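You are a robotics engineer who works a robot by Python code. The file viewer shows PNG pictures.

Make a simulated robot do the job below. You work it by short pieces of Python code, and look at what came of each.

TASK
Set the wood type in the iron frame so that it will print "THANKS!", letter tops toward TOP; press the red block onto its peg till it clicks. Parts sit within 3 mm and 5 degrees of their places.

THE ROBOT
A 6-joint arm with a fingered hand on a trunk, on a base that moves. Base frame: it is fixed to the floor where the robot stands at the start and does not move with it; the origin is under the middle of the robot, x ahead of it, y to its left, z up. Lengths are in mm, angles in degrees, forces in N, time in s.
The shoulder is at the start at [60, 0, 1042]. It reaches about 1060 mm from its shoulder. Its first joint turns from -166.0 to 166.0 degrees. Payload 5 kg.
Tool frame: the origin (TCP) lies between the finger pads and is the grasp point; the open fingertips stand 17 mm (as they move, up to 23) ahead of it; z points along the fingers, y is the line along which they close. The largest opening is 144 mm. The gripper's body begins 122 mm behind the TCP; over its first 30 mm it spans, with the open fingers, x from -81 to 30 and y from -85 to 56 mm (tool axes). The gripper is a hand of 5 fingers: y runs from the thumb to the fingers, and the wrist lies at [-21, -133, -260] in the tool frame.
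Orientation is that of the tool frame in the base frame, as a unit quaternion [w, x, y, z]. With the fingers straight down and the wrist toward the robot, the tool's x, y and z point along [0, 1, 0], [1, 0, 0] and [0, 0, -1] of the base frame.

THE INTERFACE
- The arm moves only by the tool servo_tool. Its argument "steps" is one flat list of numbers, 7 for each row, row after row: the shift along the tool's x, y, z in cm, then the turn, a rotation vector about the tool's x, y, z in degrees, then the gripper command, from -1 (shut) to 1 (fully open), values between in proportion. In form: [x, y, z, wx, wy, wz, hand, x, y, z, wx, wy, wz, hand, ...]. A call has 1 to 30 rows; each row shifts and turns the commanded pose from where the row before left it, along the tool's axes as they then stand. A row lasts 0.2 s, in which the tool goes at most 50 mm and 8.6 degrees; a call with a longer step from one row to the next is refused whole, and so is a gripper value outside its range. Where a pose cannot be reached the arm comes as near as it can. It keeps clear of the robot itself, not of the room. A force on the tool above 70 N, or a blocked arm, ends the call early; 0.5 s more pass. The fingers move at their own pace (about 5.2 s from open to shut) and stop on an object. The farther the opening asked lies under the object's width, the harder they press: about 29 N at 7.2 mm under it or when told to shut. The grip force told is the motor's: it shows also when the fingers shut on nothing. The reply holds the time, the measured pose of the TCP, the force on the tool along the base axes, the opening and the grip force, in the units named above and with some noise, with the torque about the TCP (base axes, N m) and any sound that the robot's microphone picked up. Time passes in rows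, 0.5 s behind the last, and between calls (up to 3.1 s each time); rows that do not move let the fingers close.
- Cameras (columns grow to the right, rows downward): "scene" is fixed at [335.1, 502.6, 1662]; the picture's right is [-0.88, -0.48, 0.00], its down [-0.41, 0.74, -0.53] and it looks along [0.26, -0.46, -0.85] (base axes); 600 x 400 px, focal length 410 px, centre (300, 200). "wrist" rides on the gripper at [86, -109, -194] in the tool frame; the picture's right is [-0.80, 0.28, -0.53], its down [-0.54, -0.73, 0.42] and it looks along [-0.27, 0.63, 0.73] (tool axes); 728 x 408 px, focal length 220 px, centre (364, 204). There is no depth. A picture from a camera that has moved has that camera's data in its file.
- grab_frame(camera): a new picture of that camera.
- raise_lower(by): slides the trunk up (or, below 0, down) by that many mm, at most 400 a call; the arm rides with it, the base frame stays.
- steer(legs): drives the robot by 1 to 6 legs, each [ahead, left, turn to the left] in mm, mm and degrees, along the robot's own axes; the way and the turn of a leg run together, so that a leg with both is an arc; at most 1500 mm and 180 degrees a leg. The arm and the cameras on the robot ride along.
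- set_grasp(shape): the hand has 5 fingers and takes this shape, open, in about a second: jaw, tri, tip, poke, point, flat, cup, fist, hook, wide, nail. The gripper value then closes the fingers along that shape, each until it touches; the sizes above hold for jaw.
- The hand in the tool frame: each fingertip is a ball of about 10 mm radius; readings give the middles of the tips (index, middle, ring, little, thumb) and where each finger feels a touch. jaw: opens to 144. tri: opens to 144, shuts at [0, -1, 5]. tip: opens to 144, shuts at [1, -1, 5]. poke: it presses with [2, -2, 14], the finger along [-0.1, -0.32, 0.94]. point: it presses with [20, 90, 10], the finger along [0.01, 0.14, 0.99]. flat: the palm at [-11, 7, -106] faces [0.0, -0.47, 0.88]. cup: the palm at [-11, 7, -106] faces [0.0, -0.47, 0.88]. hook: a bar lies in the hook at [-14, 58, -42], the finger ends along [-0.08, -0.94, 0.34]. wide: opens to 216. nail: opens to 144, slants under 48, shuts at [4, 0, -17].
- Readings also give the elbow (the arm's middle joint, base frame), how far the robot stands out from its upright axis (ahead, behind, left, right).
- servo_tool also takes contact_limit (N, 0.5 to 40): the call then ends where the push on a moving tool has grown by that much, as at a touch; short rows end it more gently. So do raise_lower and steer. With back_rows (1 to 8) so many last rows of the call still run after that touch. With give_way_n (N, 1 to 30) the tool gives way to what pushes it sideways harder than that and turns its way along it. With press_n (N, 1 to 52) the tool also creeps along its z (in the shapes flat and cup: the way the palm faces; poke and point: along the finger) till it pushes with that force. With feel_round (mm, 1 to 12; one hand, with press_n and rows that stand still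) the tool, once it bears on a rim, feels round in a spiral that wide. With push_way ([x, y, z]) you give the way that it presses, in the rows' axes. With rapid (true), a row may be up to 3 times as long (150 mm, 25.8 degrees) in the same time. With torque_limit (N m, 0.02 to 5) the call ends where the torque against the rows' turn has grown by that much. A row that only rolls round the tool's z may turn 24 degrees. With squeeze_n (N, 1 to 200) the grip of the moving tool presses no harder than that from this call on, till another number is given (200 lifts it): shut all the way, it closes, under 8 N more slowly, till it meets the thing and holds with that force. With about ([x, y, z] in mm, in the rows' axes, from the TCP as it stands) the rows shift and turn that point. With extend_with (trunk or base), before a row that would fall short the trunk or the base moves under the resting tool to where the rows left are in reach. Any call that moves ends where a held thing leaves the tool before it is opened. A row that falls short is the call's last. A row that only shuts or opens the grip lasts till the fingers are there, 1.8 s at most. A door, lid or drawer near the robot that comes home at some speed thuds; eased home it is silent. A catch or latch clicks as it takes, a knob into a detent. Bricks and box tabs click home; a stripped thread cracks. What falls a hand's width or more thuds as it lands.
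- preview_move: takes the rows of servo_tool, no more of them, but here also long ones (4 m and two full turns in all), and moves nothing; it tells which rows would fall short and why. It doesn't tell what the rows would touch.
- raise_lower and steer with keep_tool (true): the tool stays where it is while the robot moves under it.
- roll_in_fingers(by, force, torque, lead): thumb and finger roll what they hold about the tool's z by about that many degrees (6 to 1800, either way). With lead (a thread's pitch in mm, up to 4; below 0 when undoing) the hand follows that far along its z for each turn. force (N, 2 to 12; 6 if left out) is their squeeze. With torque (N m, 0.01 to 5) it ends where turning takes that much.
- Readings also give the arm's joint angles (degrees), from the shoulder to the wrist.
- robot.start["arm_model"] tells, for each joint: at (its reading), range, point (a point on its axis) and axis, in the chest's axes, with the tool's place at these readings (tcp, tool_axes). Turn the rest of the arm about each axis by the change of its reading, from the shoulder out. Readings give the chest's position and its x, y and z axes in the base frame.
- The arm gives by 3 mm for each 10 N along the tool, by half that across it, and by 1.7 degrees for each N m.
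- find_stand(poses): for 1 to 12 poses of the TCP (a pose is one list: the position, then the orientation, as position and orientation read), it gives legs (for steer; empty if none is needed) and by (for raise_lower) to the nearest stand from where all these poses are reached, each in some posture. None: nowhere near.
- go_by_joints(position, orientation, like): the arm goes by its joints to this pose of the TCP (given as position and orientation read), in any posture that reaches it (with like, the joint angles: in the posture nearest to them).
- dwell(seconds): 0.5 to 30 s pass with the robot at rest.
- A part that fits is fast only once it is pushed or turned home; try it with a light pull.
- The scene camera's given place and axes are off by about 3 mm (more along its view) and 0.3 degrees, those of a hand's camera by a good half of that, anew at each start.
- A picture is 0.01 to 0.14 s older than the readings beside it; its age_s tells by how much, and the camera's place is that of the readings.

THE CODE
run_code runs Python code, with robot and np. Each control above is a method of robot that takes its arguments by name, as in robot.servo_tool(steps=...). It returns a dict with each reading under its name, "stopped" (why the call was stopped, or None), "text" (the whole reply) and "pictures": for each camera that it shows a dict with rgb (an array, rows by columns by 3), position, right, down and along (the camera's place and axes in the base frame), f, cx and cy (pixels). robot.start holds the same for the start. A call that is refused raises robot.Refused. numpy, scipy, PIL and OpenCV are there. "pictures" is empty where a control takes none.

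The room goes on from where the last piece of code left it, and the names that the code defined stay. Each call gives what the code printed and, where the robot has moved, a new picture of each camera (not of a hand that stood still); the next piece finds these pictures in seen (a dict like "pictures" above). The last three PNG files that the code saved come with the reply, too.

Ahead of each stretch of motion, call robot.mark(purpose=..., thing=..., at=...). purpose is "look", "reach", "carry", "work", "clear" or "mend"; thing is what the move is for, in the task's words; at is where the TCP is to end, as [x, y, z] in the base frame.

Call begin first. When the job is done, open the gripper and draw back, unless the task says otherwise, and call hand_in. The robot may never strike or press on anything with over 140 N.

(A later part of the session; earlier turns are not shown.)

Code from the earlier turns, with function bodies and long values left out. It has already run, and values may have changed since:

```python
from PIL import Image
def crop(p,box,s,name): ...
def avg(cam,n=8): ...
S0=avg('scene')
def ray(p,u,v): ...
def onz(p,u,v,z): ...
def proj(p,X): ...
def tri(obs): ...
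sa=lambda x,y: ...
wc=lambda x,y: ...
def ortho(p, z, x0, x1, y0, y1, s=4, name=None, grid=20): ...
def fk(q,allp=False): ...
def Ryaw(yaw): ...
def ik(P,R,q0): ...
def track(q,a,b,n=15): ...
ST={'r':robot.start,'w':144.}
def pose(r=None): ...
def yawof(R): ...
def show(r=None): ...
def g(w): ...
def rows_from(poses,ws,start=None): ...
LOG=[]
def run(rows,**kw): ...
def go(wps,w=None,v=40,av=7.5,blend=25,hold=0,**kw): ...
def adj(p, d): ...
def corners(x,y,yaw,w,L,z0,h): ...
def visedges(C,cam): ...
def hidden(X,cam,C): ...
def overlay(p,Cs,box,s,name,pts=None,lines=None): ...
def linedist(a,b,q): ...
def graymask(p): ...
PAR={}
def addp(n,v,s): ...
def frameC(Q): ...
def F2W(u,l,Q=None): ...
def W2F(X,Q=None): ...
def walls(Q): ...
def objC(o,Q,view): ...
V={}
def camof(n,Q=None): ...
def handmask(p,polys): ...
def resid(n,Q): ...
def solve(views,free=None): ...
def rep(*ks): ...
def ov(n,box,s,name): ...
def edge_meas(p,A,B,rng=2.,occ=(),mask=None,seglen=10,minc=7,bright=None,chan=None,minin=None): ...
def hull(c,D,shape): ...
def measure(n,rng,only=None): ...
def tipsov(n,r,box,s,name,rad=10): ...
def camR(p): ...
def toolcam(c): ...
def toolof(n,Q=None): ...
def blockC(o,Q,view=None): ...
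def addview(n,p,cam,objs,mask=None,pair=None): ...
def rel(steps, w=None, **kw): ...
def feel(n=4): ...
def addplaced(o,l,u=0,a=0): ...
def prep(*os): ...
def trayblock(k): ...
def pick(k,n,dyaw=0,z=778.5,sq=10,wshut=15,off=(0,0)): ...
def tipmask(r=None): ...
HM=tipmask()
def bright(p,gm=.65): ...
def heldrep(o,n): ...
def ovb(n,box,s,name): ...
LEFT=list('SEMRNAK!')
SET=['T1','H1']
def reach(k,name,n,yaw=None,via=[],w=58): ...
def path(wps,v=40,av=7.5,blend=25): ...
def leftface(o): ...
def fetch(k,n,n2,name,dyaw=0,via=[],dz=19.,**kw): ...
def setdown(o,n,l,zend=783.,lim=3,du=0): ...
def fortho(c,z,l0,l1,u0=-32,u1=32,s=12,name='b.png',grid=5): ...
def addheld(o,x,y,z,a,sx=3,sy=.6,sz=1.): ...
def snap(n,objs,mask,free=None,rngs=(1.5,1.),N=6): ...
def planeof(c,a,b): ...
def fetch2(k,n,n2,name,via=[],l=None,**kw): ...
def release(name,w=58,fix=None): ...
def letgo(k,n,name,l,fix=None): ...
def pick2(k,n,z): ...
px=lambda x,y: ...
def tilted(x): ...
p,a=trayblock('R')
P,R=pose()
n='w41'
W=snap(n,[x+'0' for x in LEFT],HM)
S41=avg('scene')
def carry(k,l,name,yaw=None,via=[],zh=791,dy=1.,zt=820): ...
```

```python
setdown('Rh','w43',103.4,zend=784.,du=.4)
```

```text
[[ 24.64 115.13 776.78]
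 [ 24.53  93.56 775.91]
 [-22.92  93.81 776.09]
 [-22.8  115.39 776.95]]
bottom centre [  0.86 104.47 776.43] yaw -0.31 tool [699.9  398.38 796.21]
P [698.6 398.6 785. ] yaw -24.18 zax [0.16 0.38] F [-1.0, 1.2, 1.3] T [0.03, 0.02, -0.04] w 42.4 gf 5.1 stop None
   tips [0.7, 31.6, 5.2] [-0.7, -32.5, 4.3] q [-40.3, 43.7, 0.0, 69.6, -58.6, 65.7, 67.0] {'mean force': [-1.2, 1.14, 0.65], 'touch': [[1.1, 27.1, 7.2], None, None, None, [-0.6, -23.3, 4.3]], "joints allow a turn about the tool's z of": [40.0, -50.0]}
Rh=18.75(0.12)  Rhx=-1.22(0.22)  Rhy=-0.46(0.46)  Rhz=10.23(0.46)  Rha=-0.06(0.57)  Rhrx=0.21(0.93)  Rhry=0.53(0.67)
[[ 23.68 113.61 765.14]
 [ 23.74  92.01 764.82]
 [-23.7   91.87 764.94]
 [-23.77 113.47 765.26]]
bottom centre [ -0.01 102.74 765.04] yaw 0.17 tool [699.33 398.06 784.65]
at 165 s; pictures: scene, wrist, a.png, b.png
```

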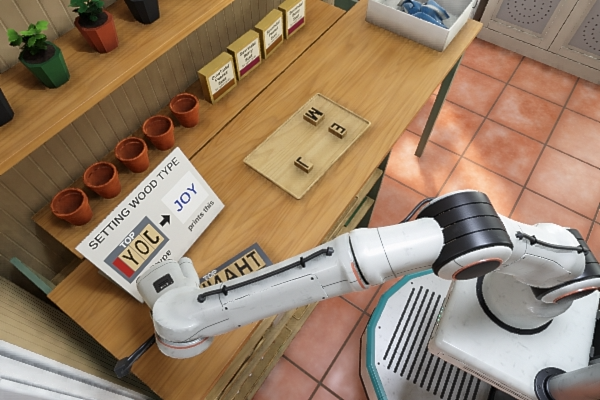

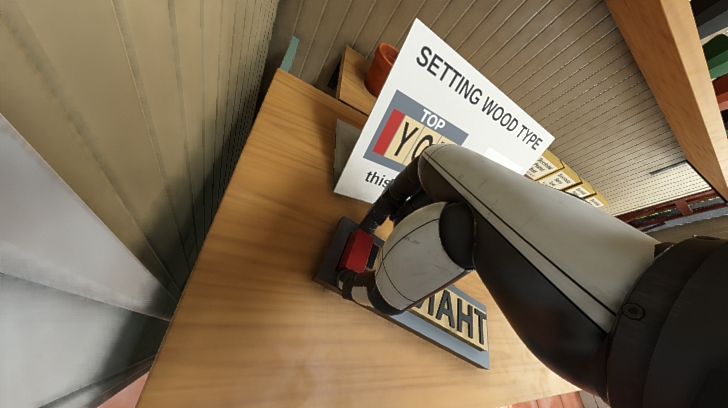

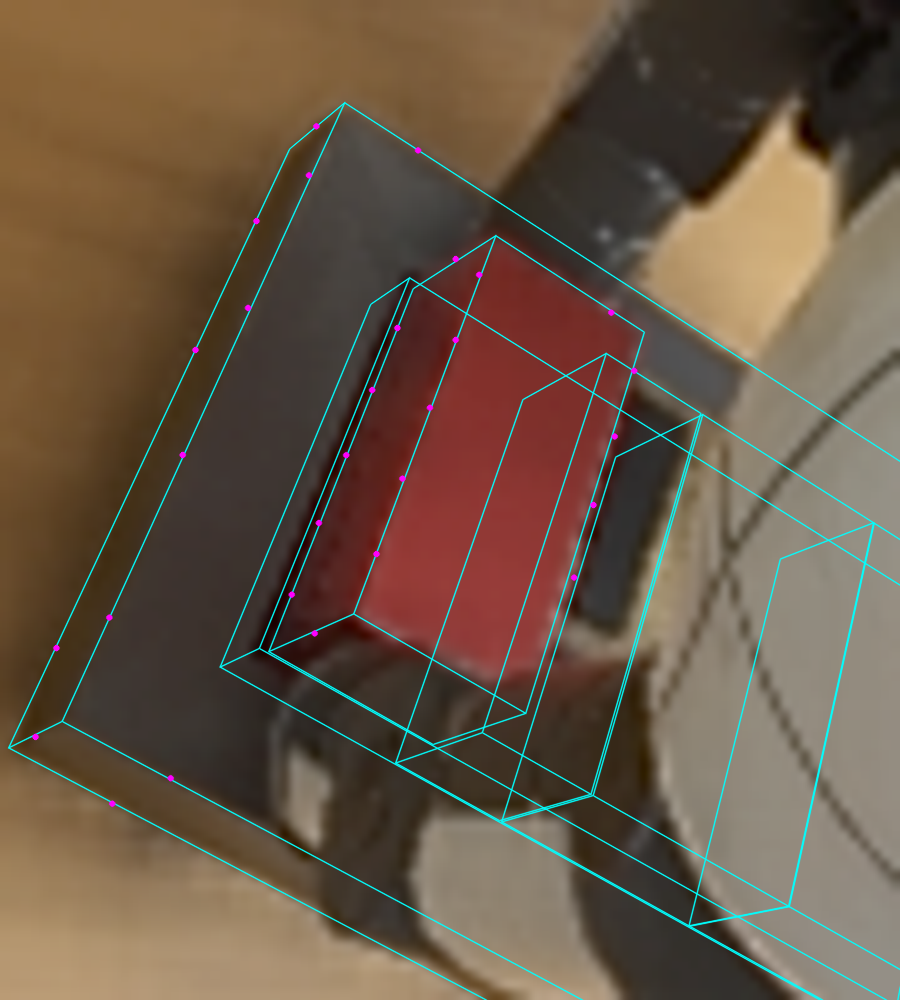

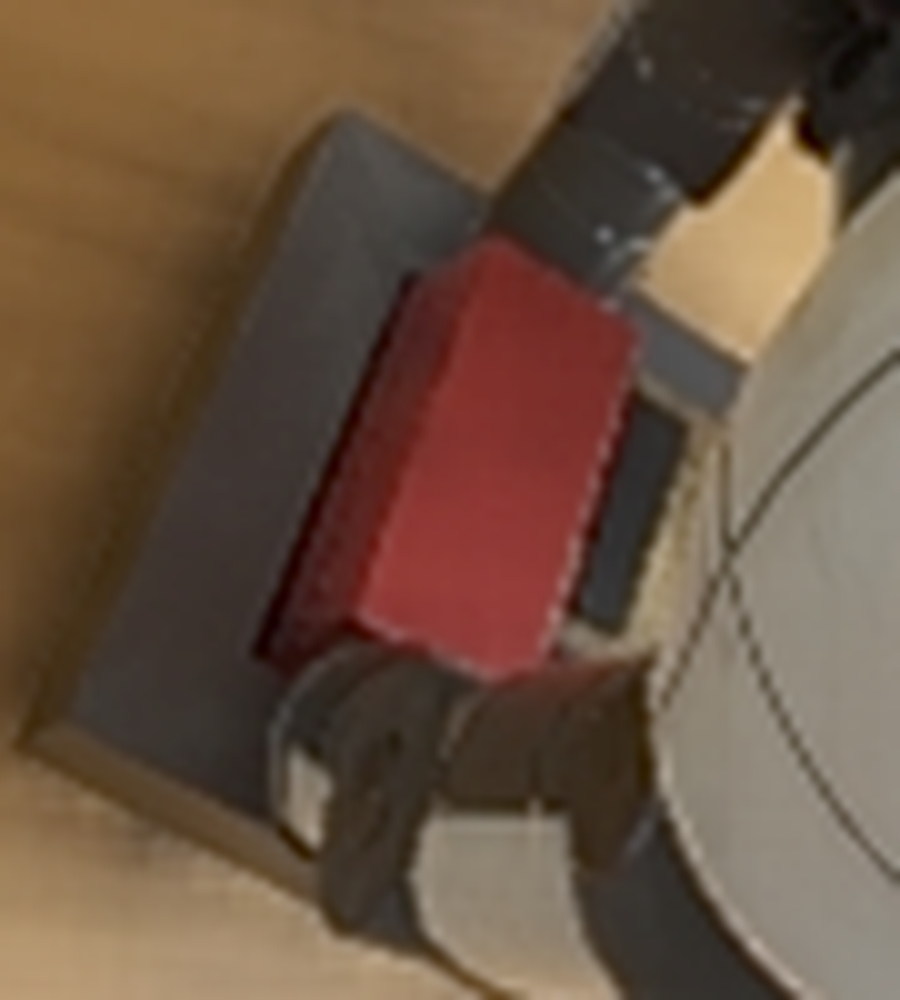

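```python
P,R=pose();robot.mark(purpose='clear',thing='red block',at=[round(P[0],1),round(P[1],1),806])
r=rel([(0,.4,0,0,58),(0,0,0,0),(0,0,0,0),(0,0,0,0),(0,0,8,0),(0,0,13,0)]);print(r['text'])
RM_=HM|handmask(W,[[(322,278),(338,232),(364,238),(352,285)]])
W=snap('w44',SET+['Fo','Fi'],RM_);print(W2F(toolof('w44')[0]))
addplaced('R1',103.3)
overlay(bright(camof('w44')),[blockC('R1',PAR),*frameC(PAR)],(305,205,405,305),9,'a.png');crop(bright(W),(305,205,405,305),9,'b.png')
```

```text
P [698.2 399.8 804.6] yaw -24.18 zax [0.16 0.38] F [0.0, -0.1, -0.1] T [0.0, 0.01, 0.03] w 57.2 gf 0.0 stop None
   tips [-0.4, 38.5, 6.4] [0.8, -41.0, 3.5] q [-40.4, 42.5, 0.0, 68.6, -58.4, 67.8, 64.7] {"joints allow a turn about the tool's z of": [40.0, -50.0]}
time: 167.3
position: [698.2, 399.8, 804.6]
orientation: [-0.002, 0.839, 0.543, 0.003]
force: [0.0, -0.1, -0.1]
torque: [0.0, 0.01, 0.03]
width: 57.2
grasp_force: 0.0
shape: tip
fingertips: [[-0.4, 38.5, 6.4], [-11.9, -4.6, -67.0], [-35.3, -9.6, -79.5], [-52.1, -11.5, -88.2], [0.8, -41.0, 3.5]]
joint angles: [-40.4, 42.5, 0.0, 68.6, -58.4, 67.8, 64.7]
elbow: [262.3, 177.2, 1173.2]
joints allow a turn about the tool's z of: [40.0, -50.0]
trunk travel left (down, up): [-352.0, 238.0]
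robot x, y, heading: [1.6, -1.5, 0.1]
stands out: [771.0, 319.0, 548.0, 319.0]
chest position: [1.8, 0.5, 942.0]
chest axes: [[1.0, 0.0, -0.0013], [0.0, 1.0, -0.0017], [0.0013, 0.0017, 1.0]]
[ -0.21 104.01 804.65]
at 167 s; pictures: scene, wrist, a.png, b.png
```

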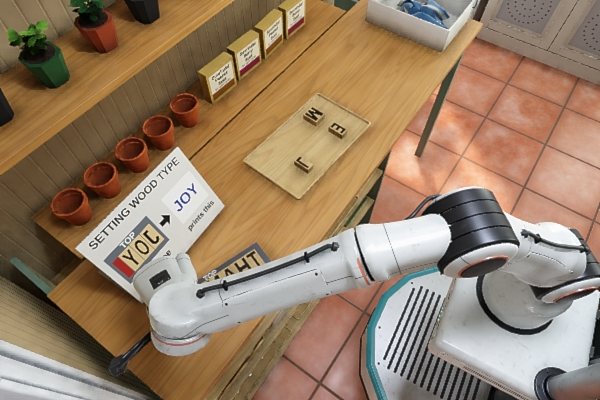

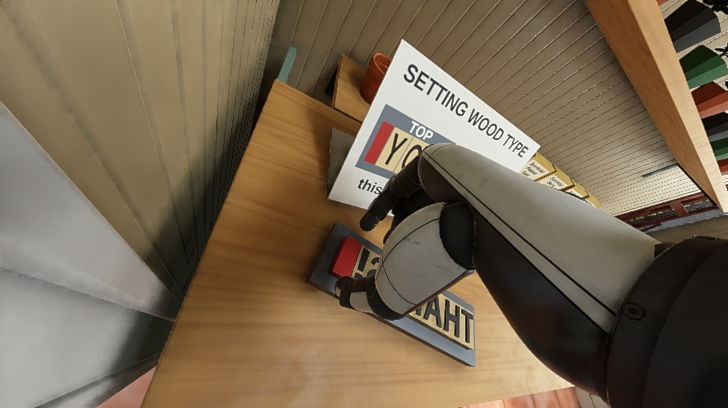

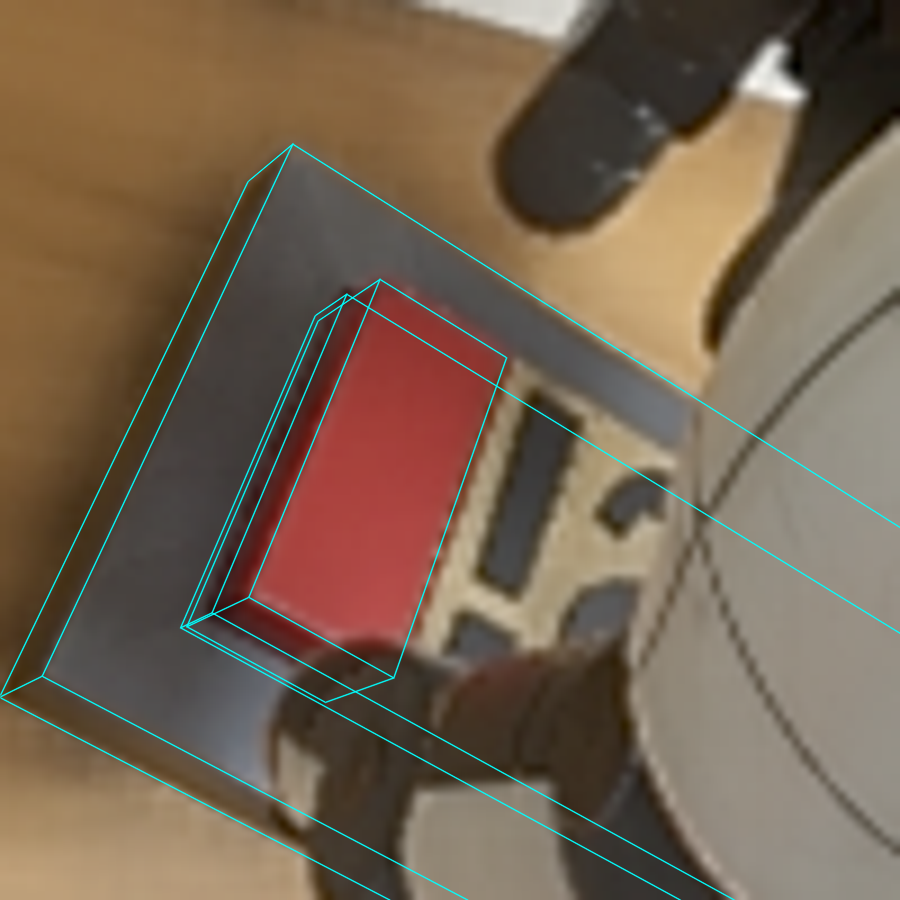

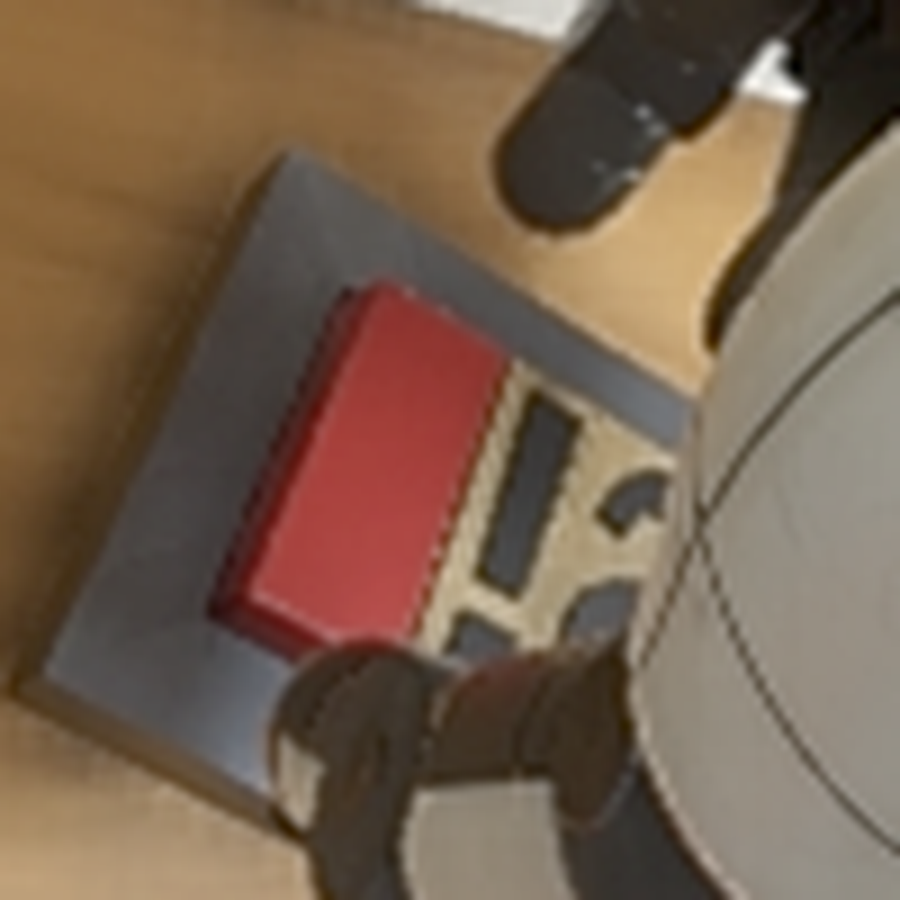

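```python
robot.mark(purpose='work',thing='red block',at=[*F2W(1,101.3).round(1).tolist(),789])
r=robot.set_grasp(shape='poke');ST['r']=r;show();ST['w']=144
r=rel([(1.2,-2.5,-4,0),(0,0,-4,0),(0,0,-2.5,0)]+[(0,0,-2,0)]*5,contact_limit=5);print(r['text'])
W=avg('wrist',4);crop(bright(W),(305,205,405,305),9,'b.png')
```

```text
P [698.5 397.6 805. ] yaw -24.08 zax [-0.03  0.25] F [0.2, 0.0, -0.4] T [0.01, -0.02, 0.03] w 0.0 gf 0.0 stop None
   tips [2.0, 4.9, 5.9] [12.8, -2.1, -53.8] q [-40.4, 42.5, 0.0, 68.4, -58.3, 68.1, 64.3] {}
P [700.3 395.7 791.6] yaw -24.24 zax [0.03 0.16] F [-0.6, -0.9, 1.2] T [-0.01, -0.01, -0.03] w 0.0 gf 0.0 stop stopped in row 7: the force on the tool changed by as much as was asked; the commanded pose now lies on the row's line, as far along as the tool got
   tips [3.2, 0.6, 4.4] [8.2, -5.0, -57.7] q [-40.2, 43.0, 0.0, 69.5, -58.5, 66.4, 66.0] {'touch': [[7.2, 4.6, 16.2], None, None, None, None], "joints allow a turn about the tool's z of": [40.0, -50.0], 'heard': 'snap', 'stopped in row 7': "the force on the tool changed by as much as was asked; the commanded pose now lies on the row's line, as far along as the tool got"}
time: 170.8
position: [700.3, 395.7, 791.6]
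orientation: [-0.001, 0.84, 0.543, 0.001]
force: [-0.6, -0.9, 1.2]
torque: [-0.01, -0.01, -0.03]
width: 0.0
grasp_force: 0.0
shape: poke
fingertips: [[3.2, 0.6, 4.4], [-13.2, -4.9, -67.1], [-36.2, -9.9, -77.6], [-53.4, -12.0, -87.2], [8.2, -5.0, -57.7]]
touch: [[7.2, 4.6, 16.2], -, -, -, -]
joint angles: [-40.2, 43.0, 0.0, 69.5, -58.5, 66.4, 66.0]
elbow: [265.7, 176.5, 1175.5]
joints allow a turn about the tool's z of: [40.0, -50.0]
trunk travel left (down, up): [-352.0, 238.0]
robot x, y, heading: [1.6, -1.5, 0.1]
stands out: [762.0, 319.0, 546.0, 319.0]
chest position: [1.7, 0.4, 942.0]
chest axes: [[1.0, 0.0, -0.0012], [0.0, 1.0, -0.0016], [0.0012, 0.0016, 1.0]]
heard: snap
stopped in row 7: the force on the tool changed by as much as was asked; the commanded pose now lies on the row's line, as far along as the tool got
at 171 s; pictures: scene, wrist, b.png
```

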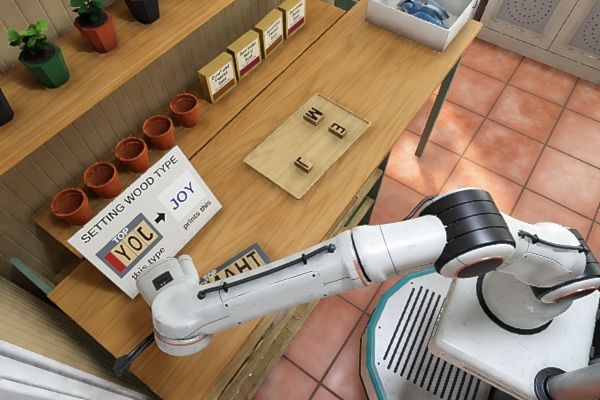

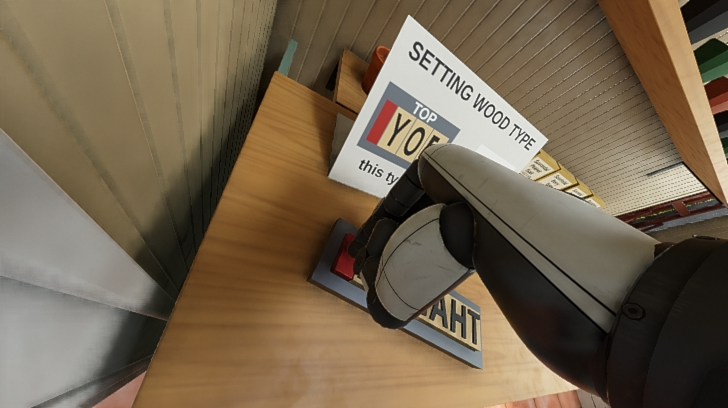

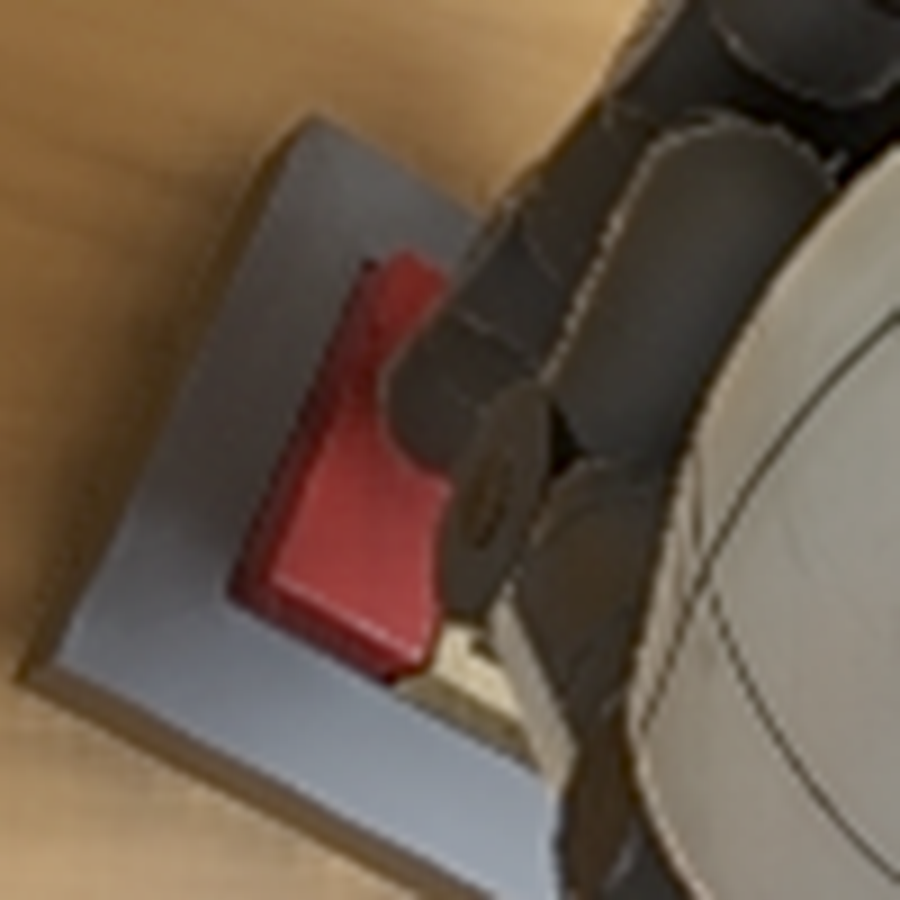

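```python
S45=avg('scene');cs=camof('s41')
a=np.array(Image.fromarray(S41['rgb']).crop((55,135,235,315)).resize((720,720),Image.LANCZOS));b=np.array(Image.fromarray(S45['rgb']).crop((55,135,235,315)).resize((720,720),Image.LANCZOS))
Image.fromarray(np.hstack([a,b])).save('c.png')
for nm,o,nw,z in [('TL',(75.5,248.5),(67,241),927),('TR',(177.5,147),(177,145),927),('BL',(142.5,303),(132,299),752),('BR',(225,206),(221.5,206),752)]:
    print(nm,onz(cs,*o,z),onz(cs,*nw,z),np.linalg.norm(onz(cs,*o,z)-onz(cs,*nw,z)).round(1))
PM_=handmask(W,[[(328,272),(346,230),(360,222),(385,184),(415,153),(440,140),(728,230),(728,408),(385,332),(364,310),(362,290)]])
W=snap('w45',SET+['Fo','Fi'],PM_);P,R=toolof('w45');print(W2F(P),'touch',W2F(P+R@np.array(r['touch'][0])))
overlay(bright(camof('w45')),[blockC('R1',PAR),blockC('!1',PAR),*frameC(PAR)],(320,220,380,290),14,'a.png');crop(bright(W),(320,220,380,290),14,'b.png')
print([(x['time'],x['heard']) for x in LOG if 'heard' in x])
```

```text
TL [885.64 409.03 927.  ] [912.21 405.17 927.  ] 26.8
TR [869.03 110.62 927.  ] [873.67 106.49 927.  ] 6.2
BL [787.15 413.86 752.  ] [813.95 418.12 752.  ] 27.1
BR [769.16 113.9  752.  ] [777.04 118.24 752.  ] 9.0
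[  1.58 101.43 792.25] touch [  6.16 108.7  776.08]
[(170.8, 'snap')]
at 171 s; pictures: c.png, a.png, b.png
```

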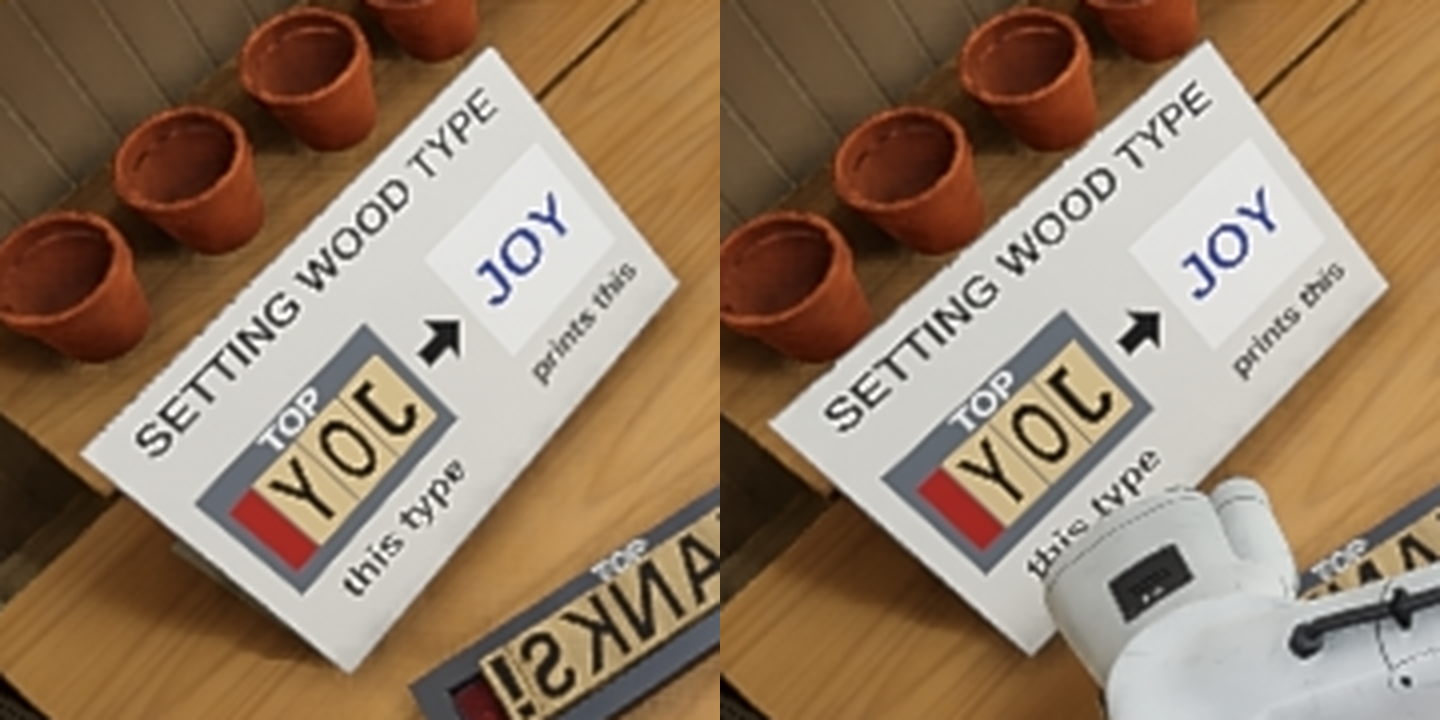

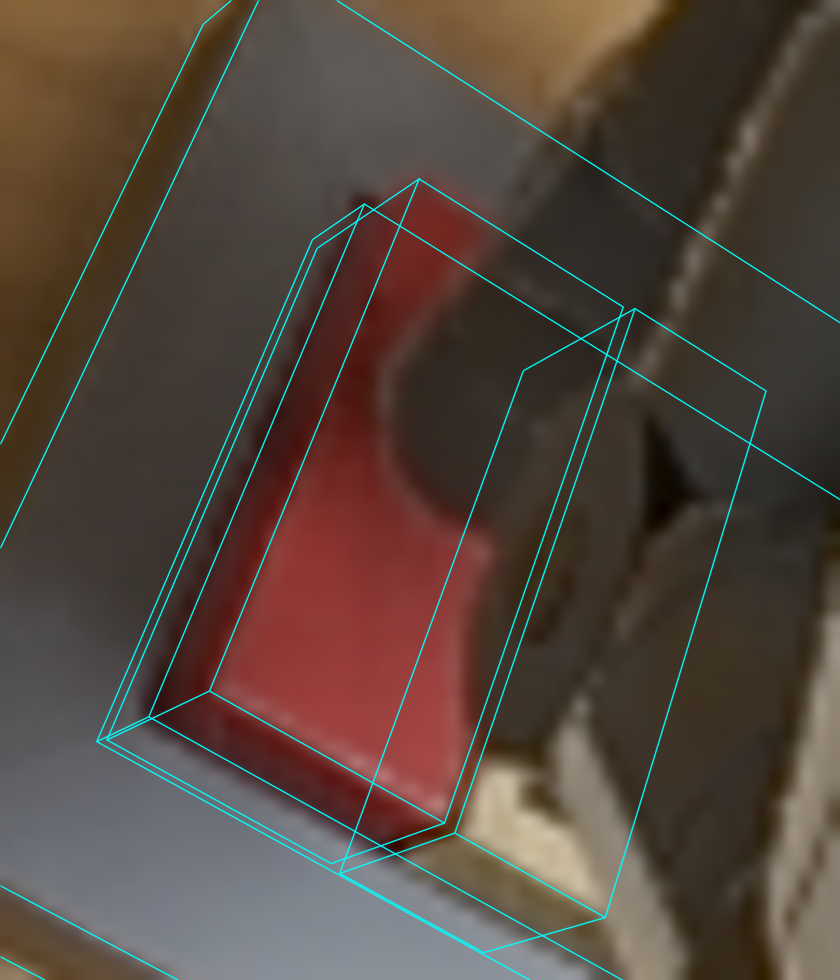

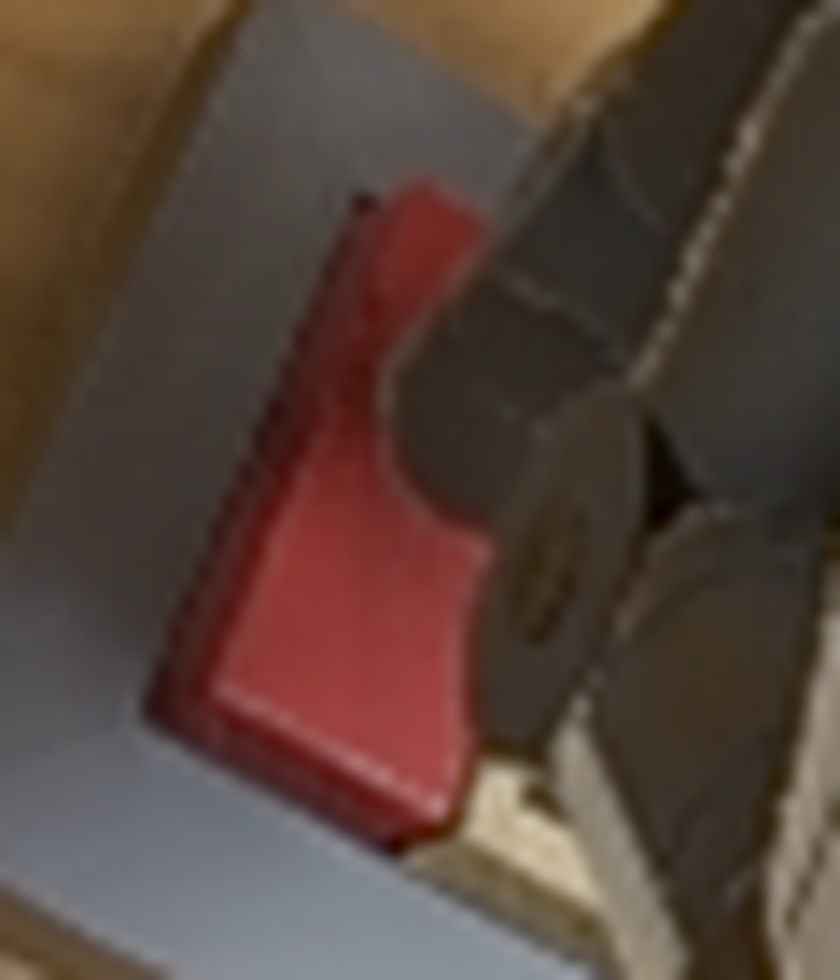

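```python
r=run([[0,0,0,0,0,0,1]]*4,press_n=14,push_way=[0,0,1]);print(r['text'])
W=snap('w46',SET+['Fo','Fi'],PM_);P,R=toolof('w46');print(W2F(P),'touch',W2F(P+R@np.array(r['touch'][0])))
overlay(bright(camof('w46')),[blockC('R1',PAR),blockC('!1',PAR),*frameC(PAR)],(320,220,380,290),14,'a.png')
```

```text
P [700.  395.9 791.1] yaw -24.34 zax [0.58 0.37] F [-0.8, -4.1, 14.9] T [-0.01, -0.06, -0.03] w 0.0 gf 0.0 stop None
   tips [3.2, 1.2, 3.2] [8.2, -5.0, -57.7] q [-40.1, 43.2, 0.0, 69.7, -58.8, 65.8, 66.9] {'mean force': [-0.15, -2.7, 11.03], 'touch': [[7.0, 3.1, 14.6], None, None, None, None], "joints allow a turn about the tool's z of": [40.0, -40.0]}
time: 172.1
position: [700.0, 395.9, 791.1]
orientation: [0.0, 0.84, 0.542, 0.006]
force: [-0.8, -4.1, 14.9]
mean force: [-0.15, -2.7, 11.03]
torque: [-0.01, -0.06, -0.03]
width: 0.0
grasp_force: 0.0
shape: poke
fingertips: [[3.2, 1.2, 3.2], [-13.2, -4.9, -67.1], [-36.2, -9.9, -77.6], [-53.4, -12.0, -87.2], [8.2, -5.0, -57.7]]
touch: [[7.0, 3.1, 14.6], -, -, -, -]
joint angles: [-40.1, 43.2, 0.0, 69.7, -58.8, 65.8, 66.9]
elbow: [265.5, 172.5, 1173.4]
joints allow a turn about the tool's z of: [40.0, -40.0]
trunk travel left (down, up): [-352.0, 238.0]
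robot x, y, heading: [1.6, -1.5, 0.1]
stands out: [762.0, 319.0, 544.0, 319.0]
chest position: [0.5, 1.6, 943.2]
chest axes: [[1.0, -0.0001, -0.0005], [0.0001, 1.0, -0.001], [0.0005, 0.001, 1.0]]
[  3.21 101.38 791.18] touch [  6.39 108.52 776.66]
at 172 s; pictures: scene, wrist, a.png
```

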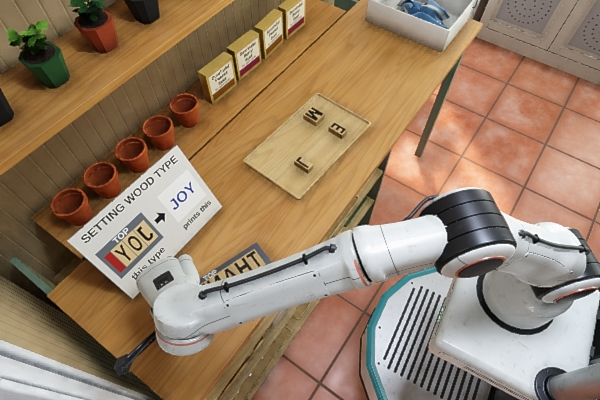

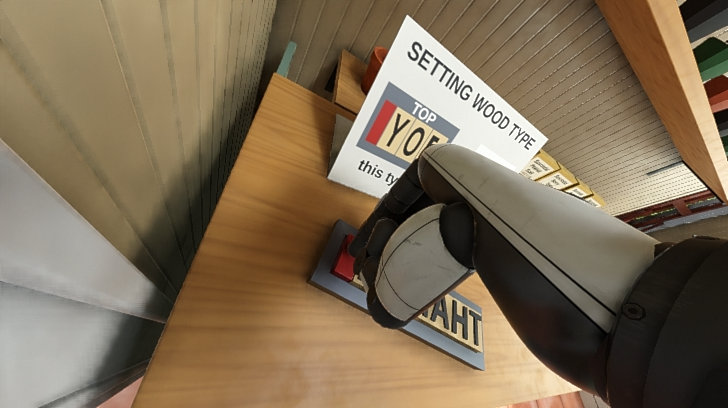

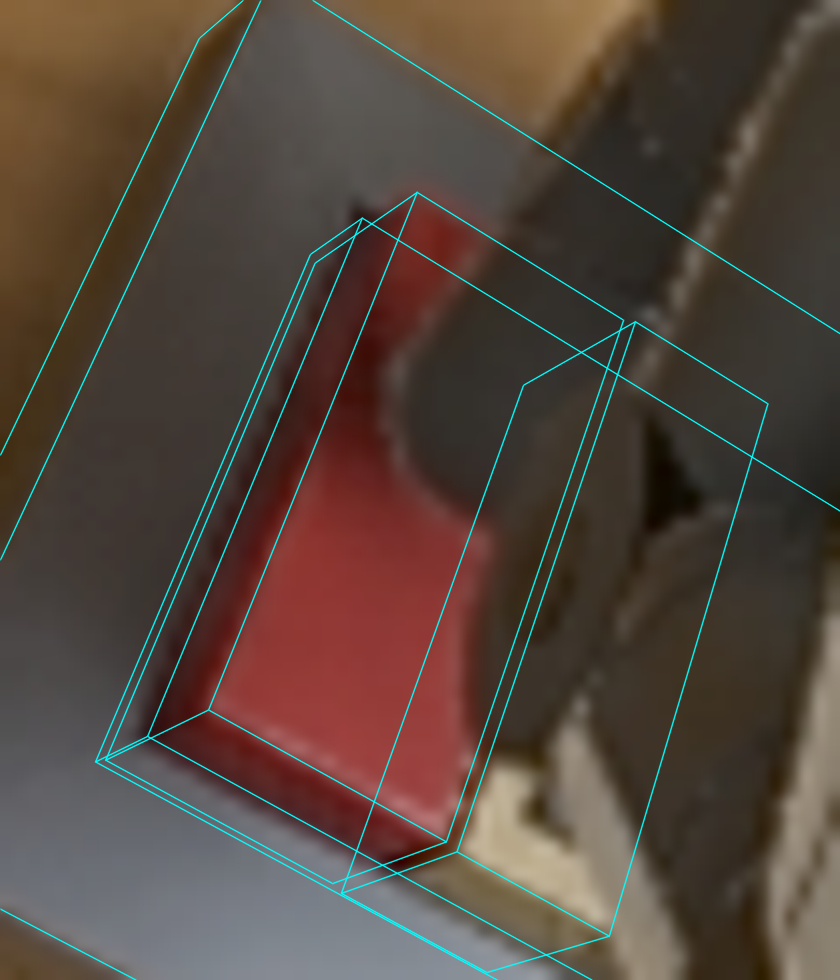

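```python
robot.mark(purpose='clear',thing='red block',at=[570,90,900])
P,R=pose()
r=go([[P[0]-3,P[1],830,-24.5],[570,90,900,-24.5]],v=38,blend=16)
ST['r']=robot.set_grasp(shape='jaw');show()
Sf=avg('scene');addview('sf',Sf,'scene',[]);fortho(camof('sf'),775.3,-135,135,-45,45,5,'a.png',10)
im=fortho(camof('sf'),775.3,-135,135,-45,45,5,None,1000);Image.fromarray(im[:,::-1]).save('b.png')
Image.fromarray(np.vstack([S0['rgb'],Sf['rgb']])).resize((900,1200),Image.LANCZOS).save('c.png')
```

```text
P [571.9  91.  892.7] yaw -24.24 zax [-0.35 -0.09] F [0.8, 0.2, 0.4] T [0.01, 0.0, 0.02] w 0.0 gf 0.0 stop None
   tips [3.0, 0.9, 4.0] [8.2, -5.0, -57.7] q [-18.2, -3.7, 0.0, 119.6, -50.2, 48.8, 53.0] {"joints allow a turn about the tool's z of": [190.0, -20.0]}
P [572.1  90.9 892.6] yaw -24.24 zax [-0.35 -0.09] F [-0.1, 0.1, 1.1] T [0.03, -0.01, 0.02] w 131.7 gf 0.1 stop None
   tips [7.7, 78.5, 4.5] [1.7, -79.7, 4.5] q [-18.1, -3.7, 0.0, 119.6, -50.1, 48.6, 53.0] {}
at 177 s; pictures: scene, wrist, a.png, b.png, c.png
```

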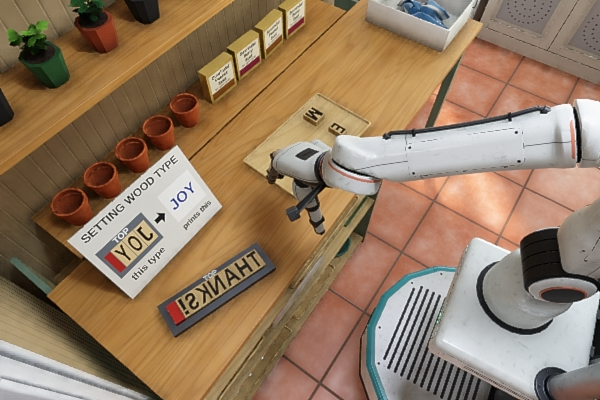

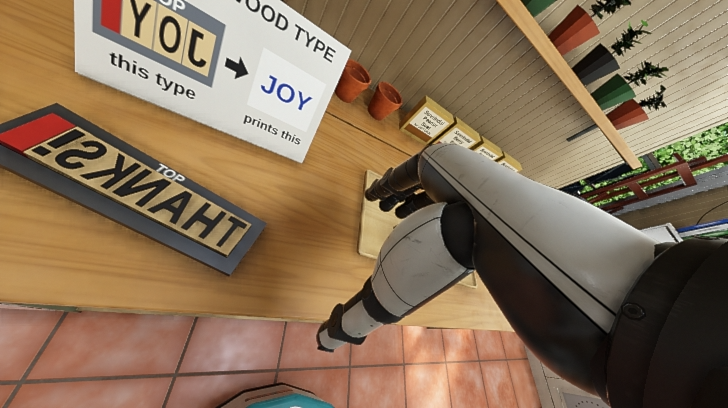

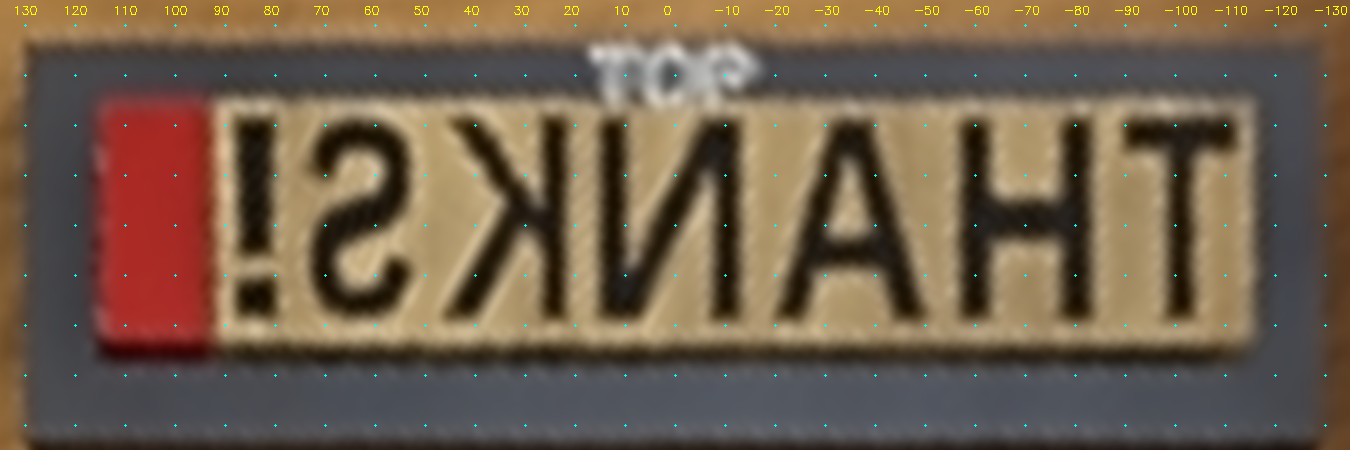

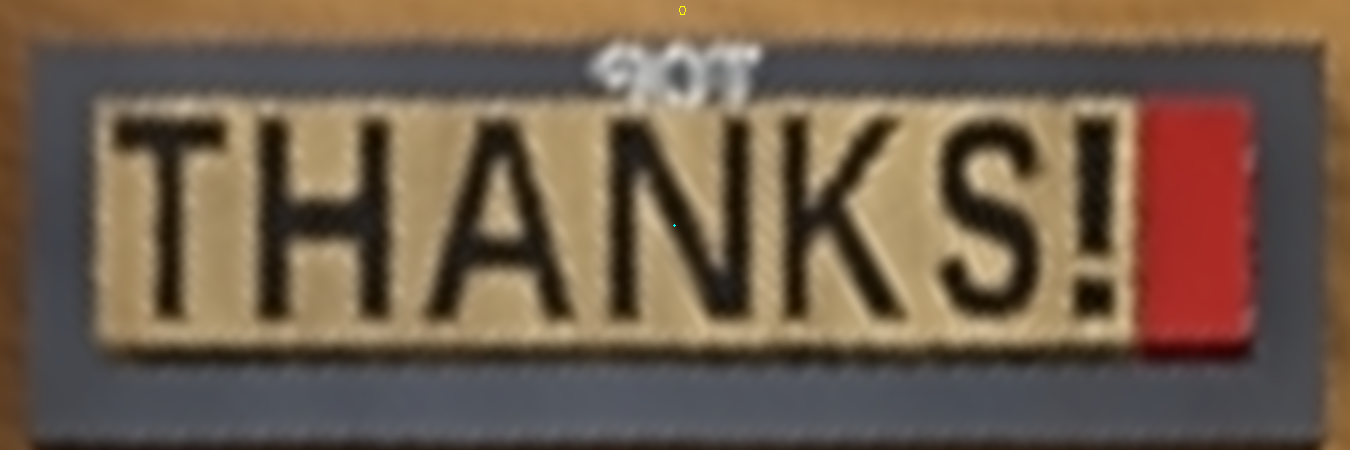

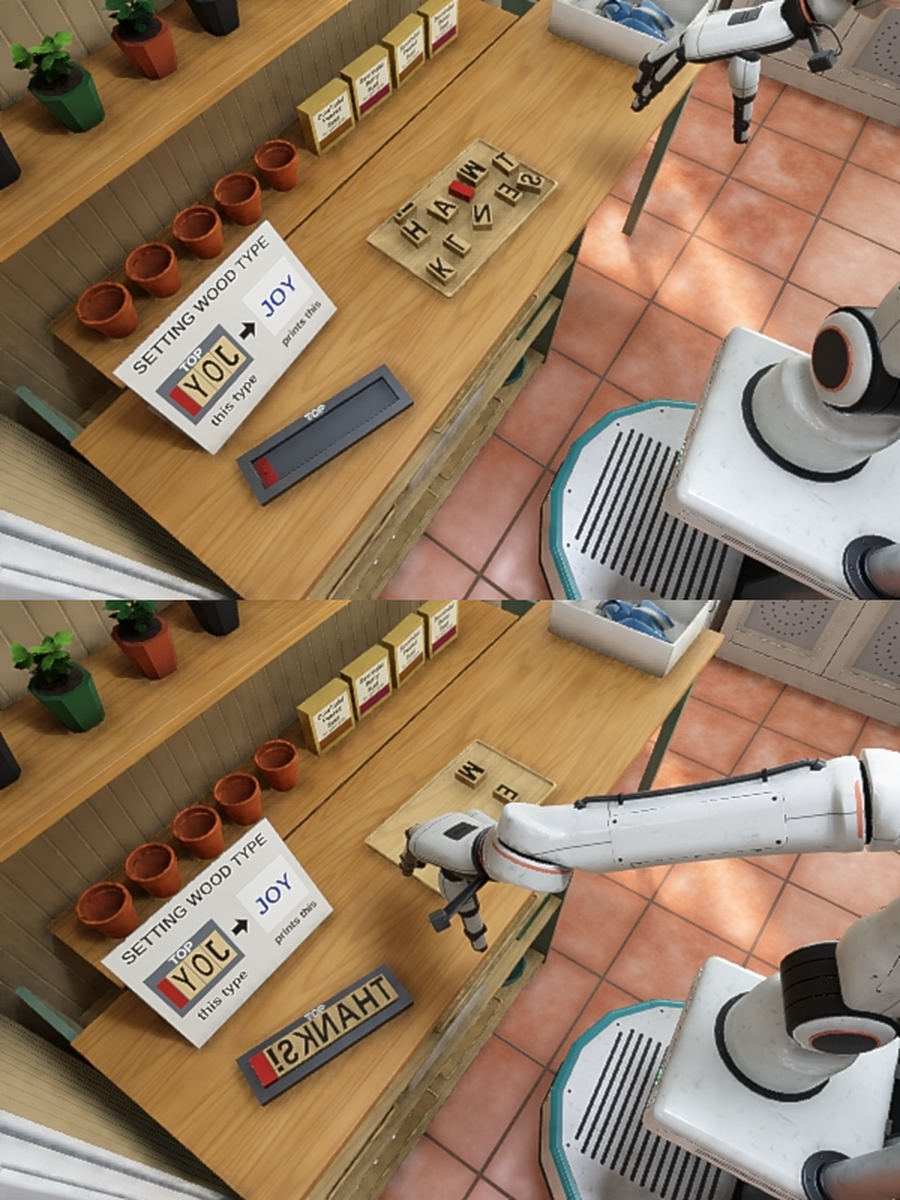

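Request:
hand_in()

```text
Handed in.
```

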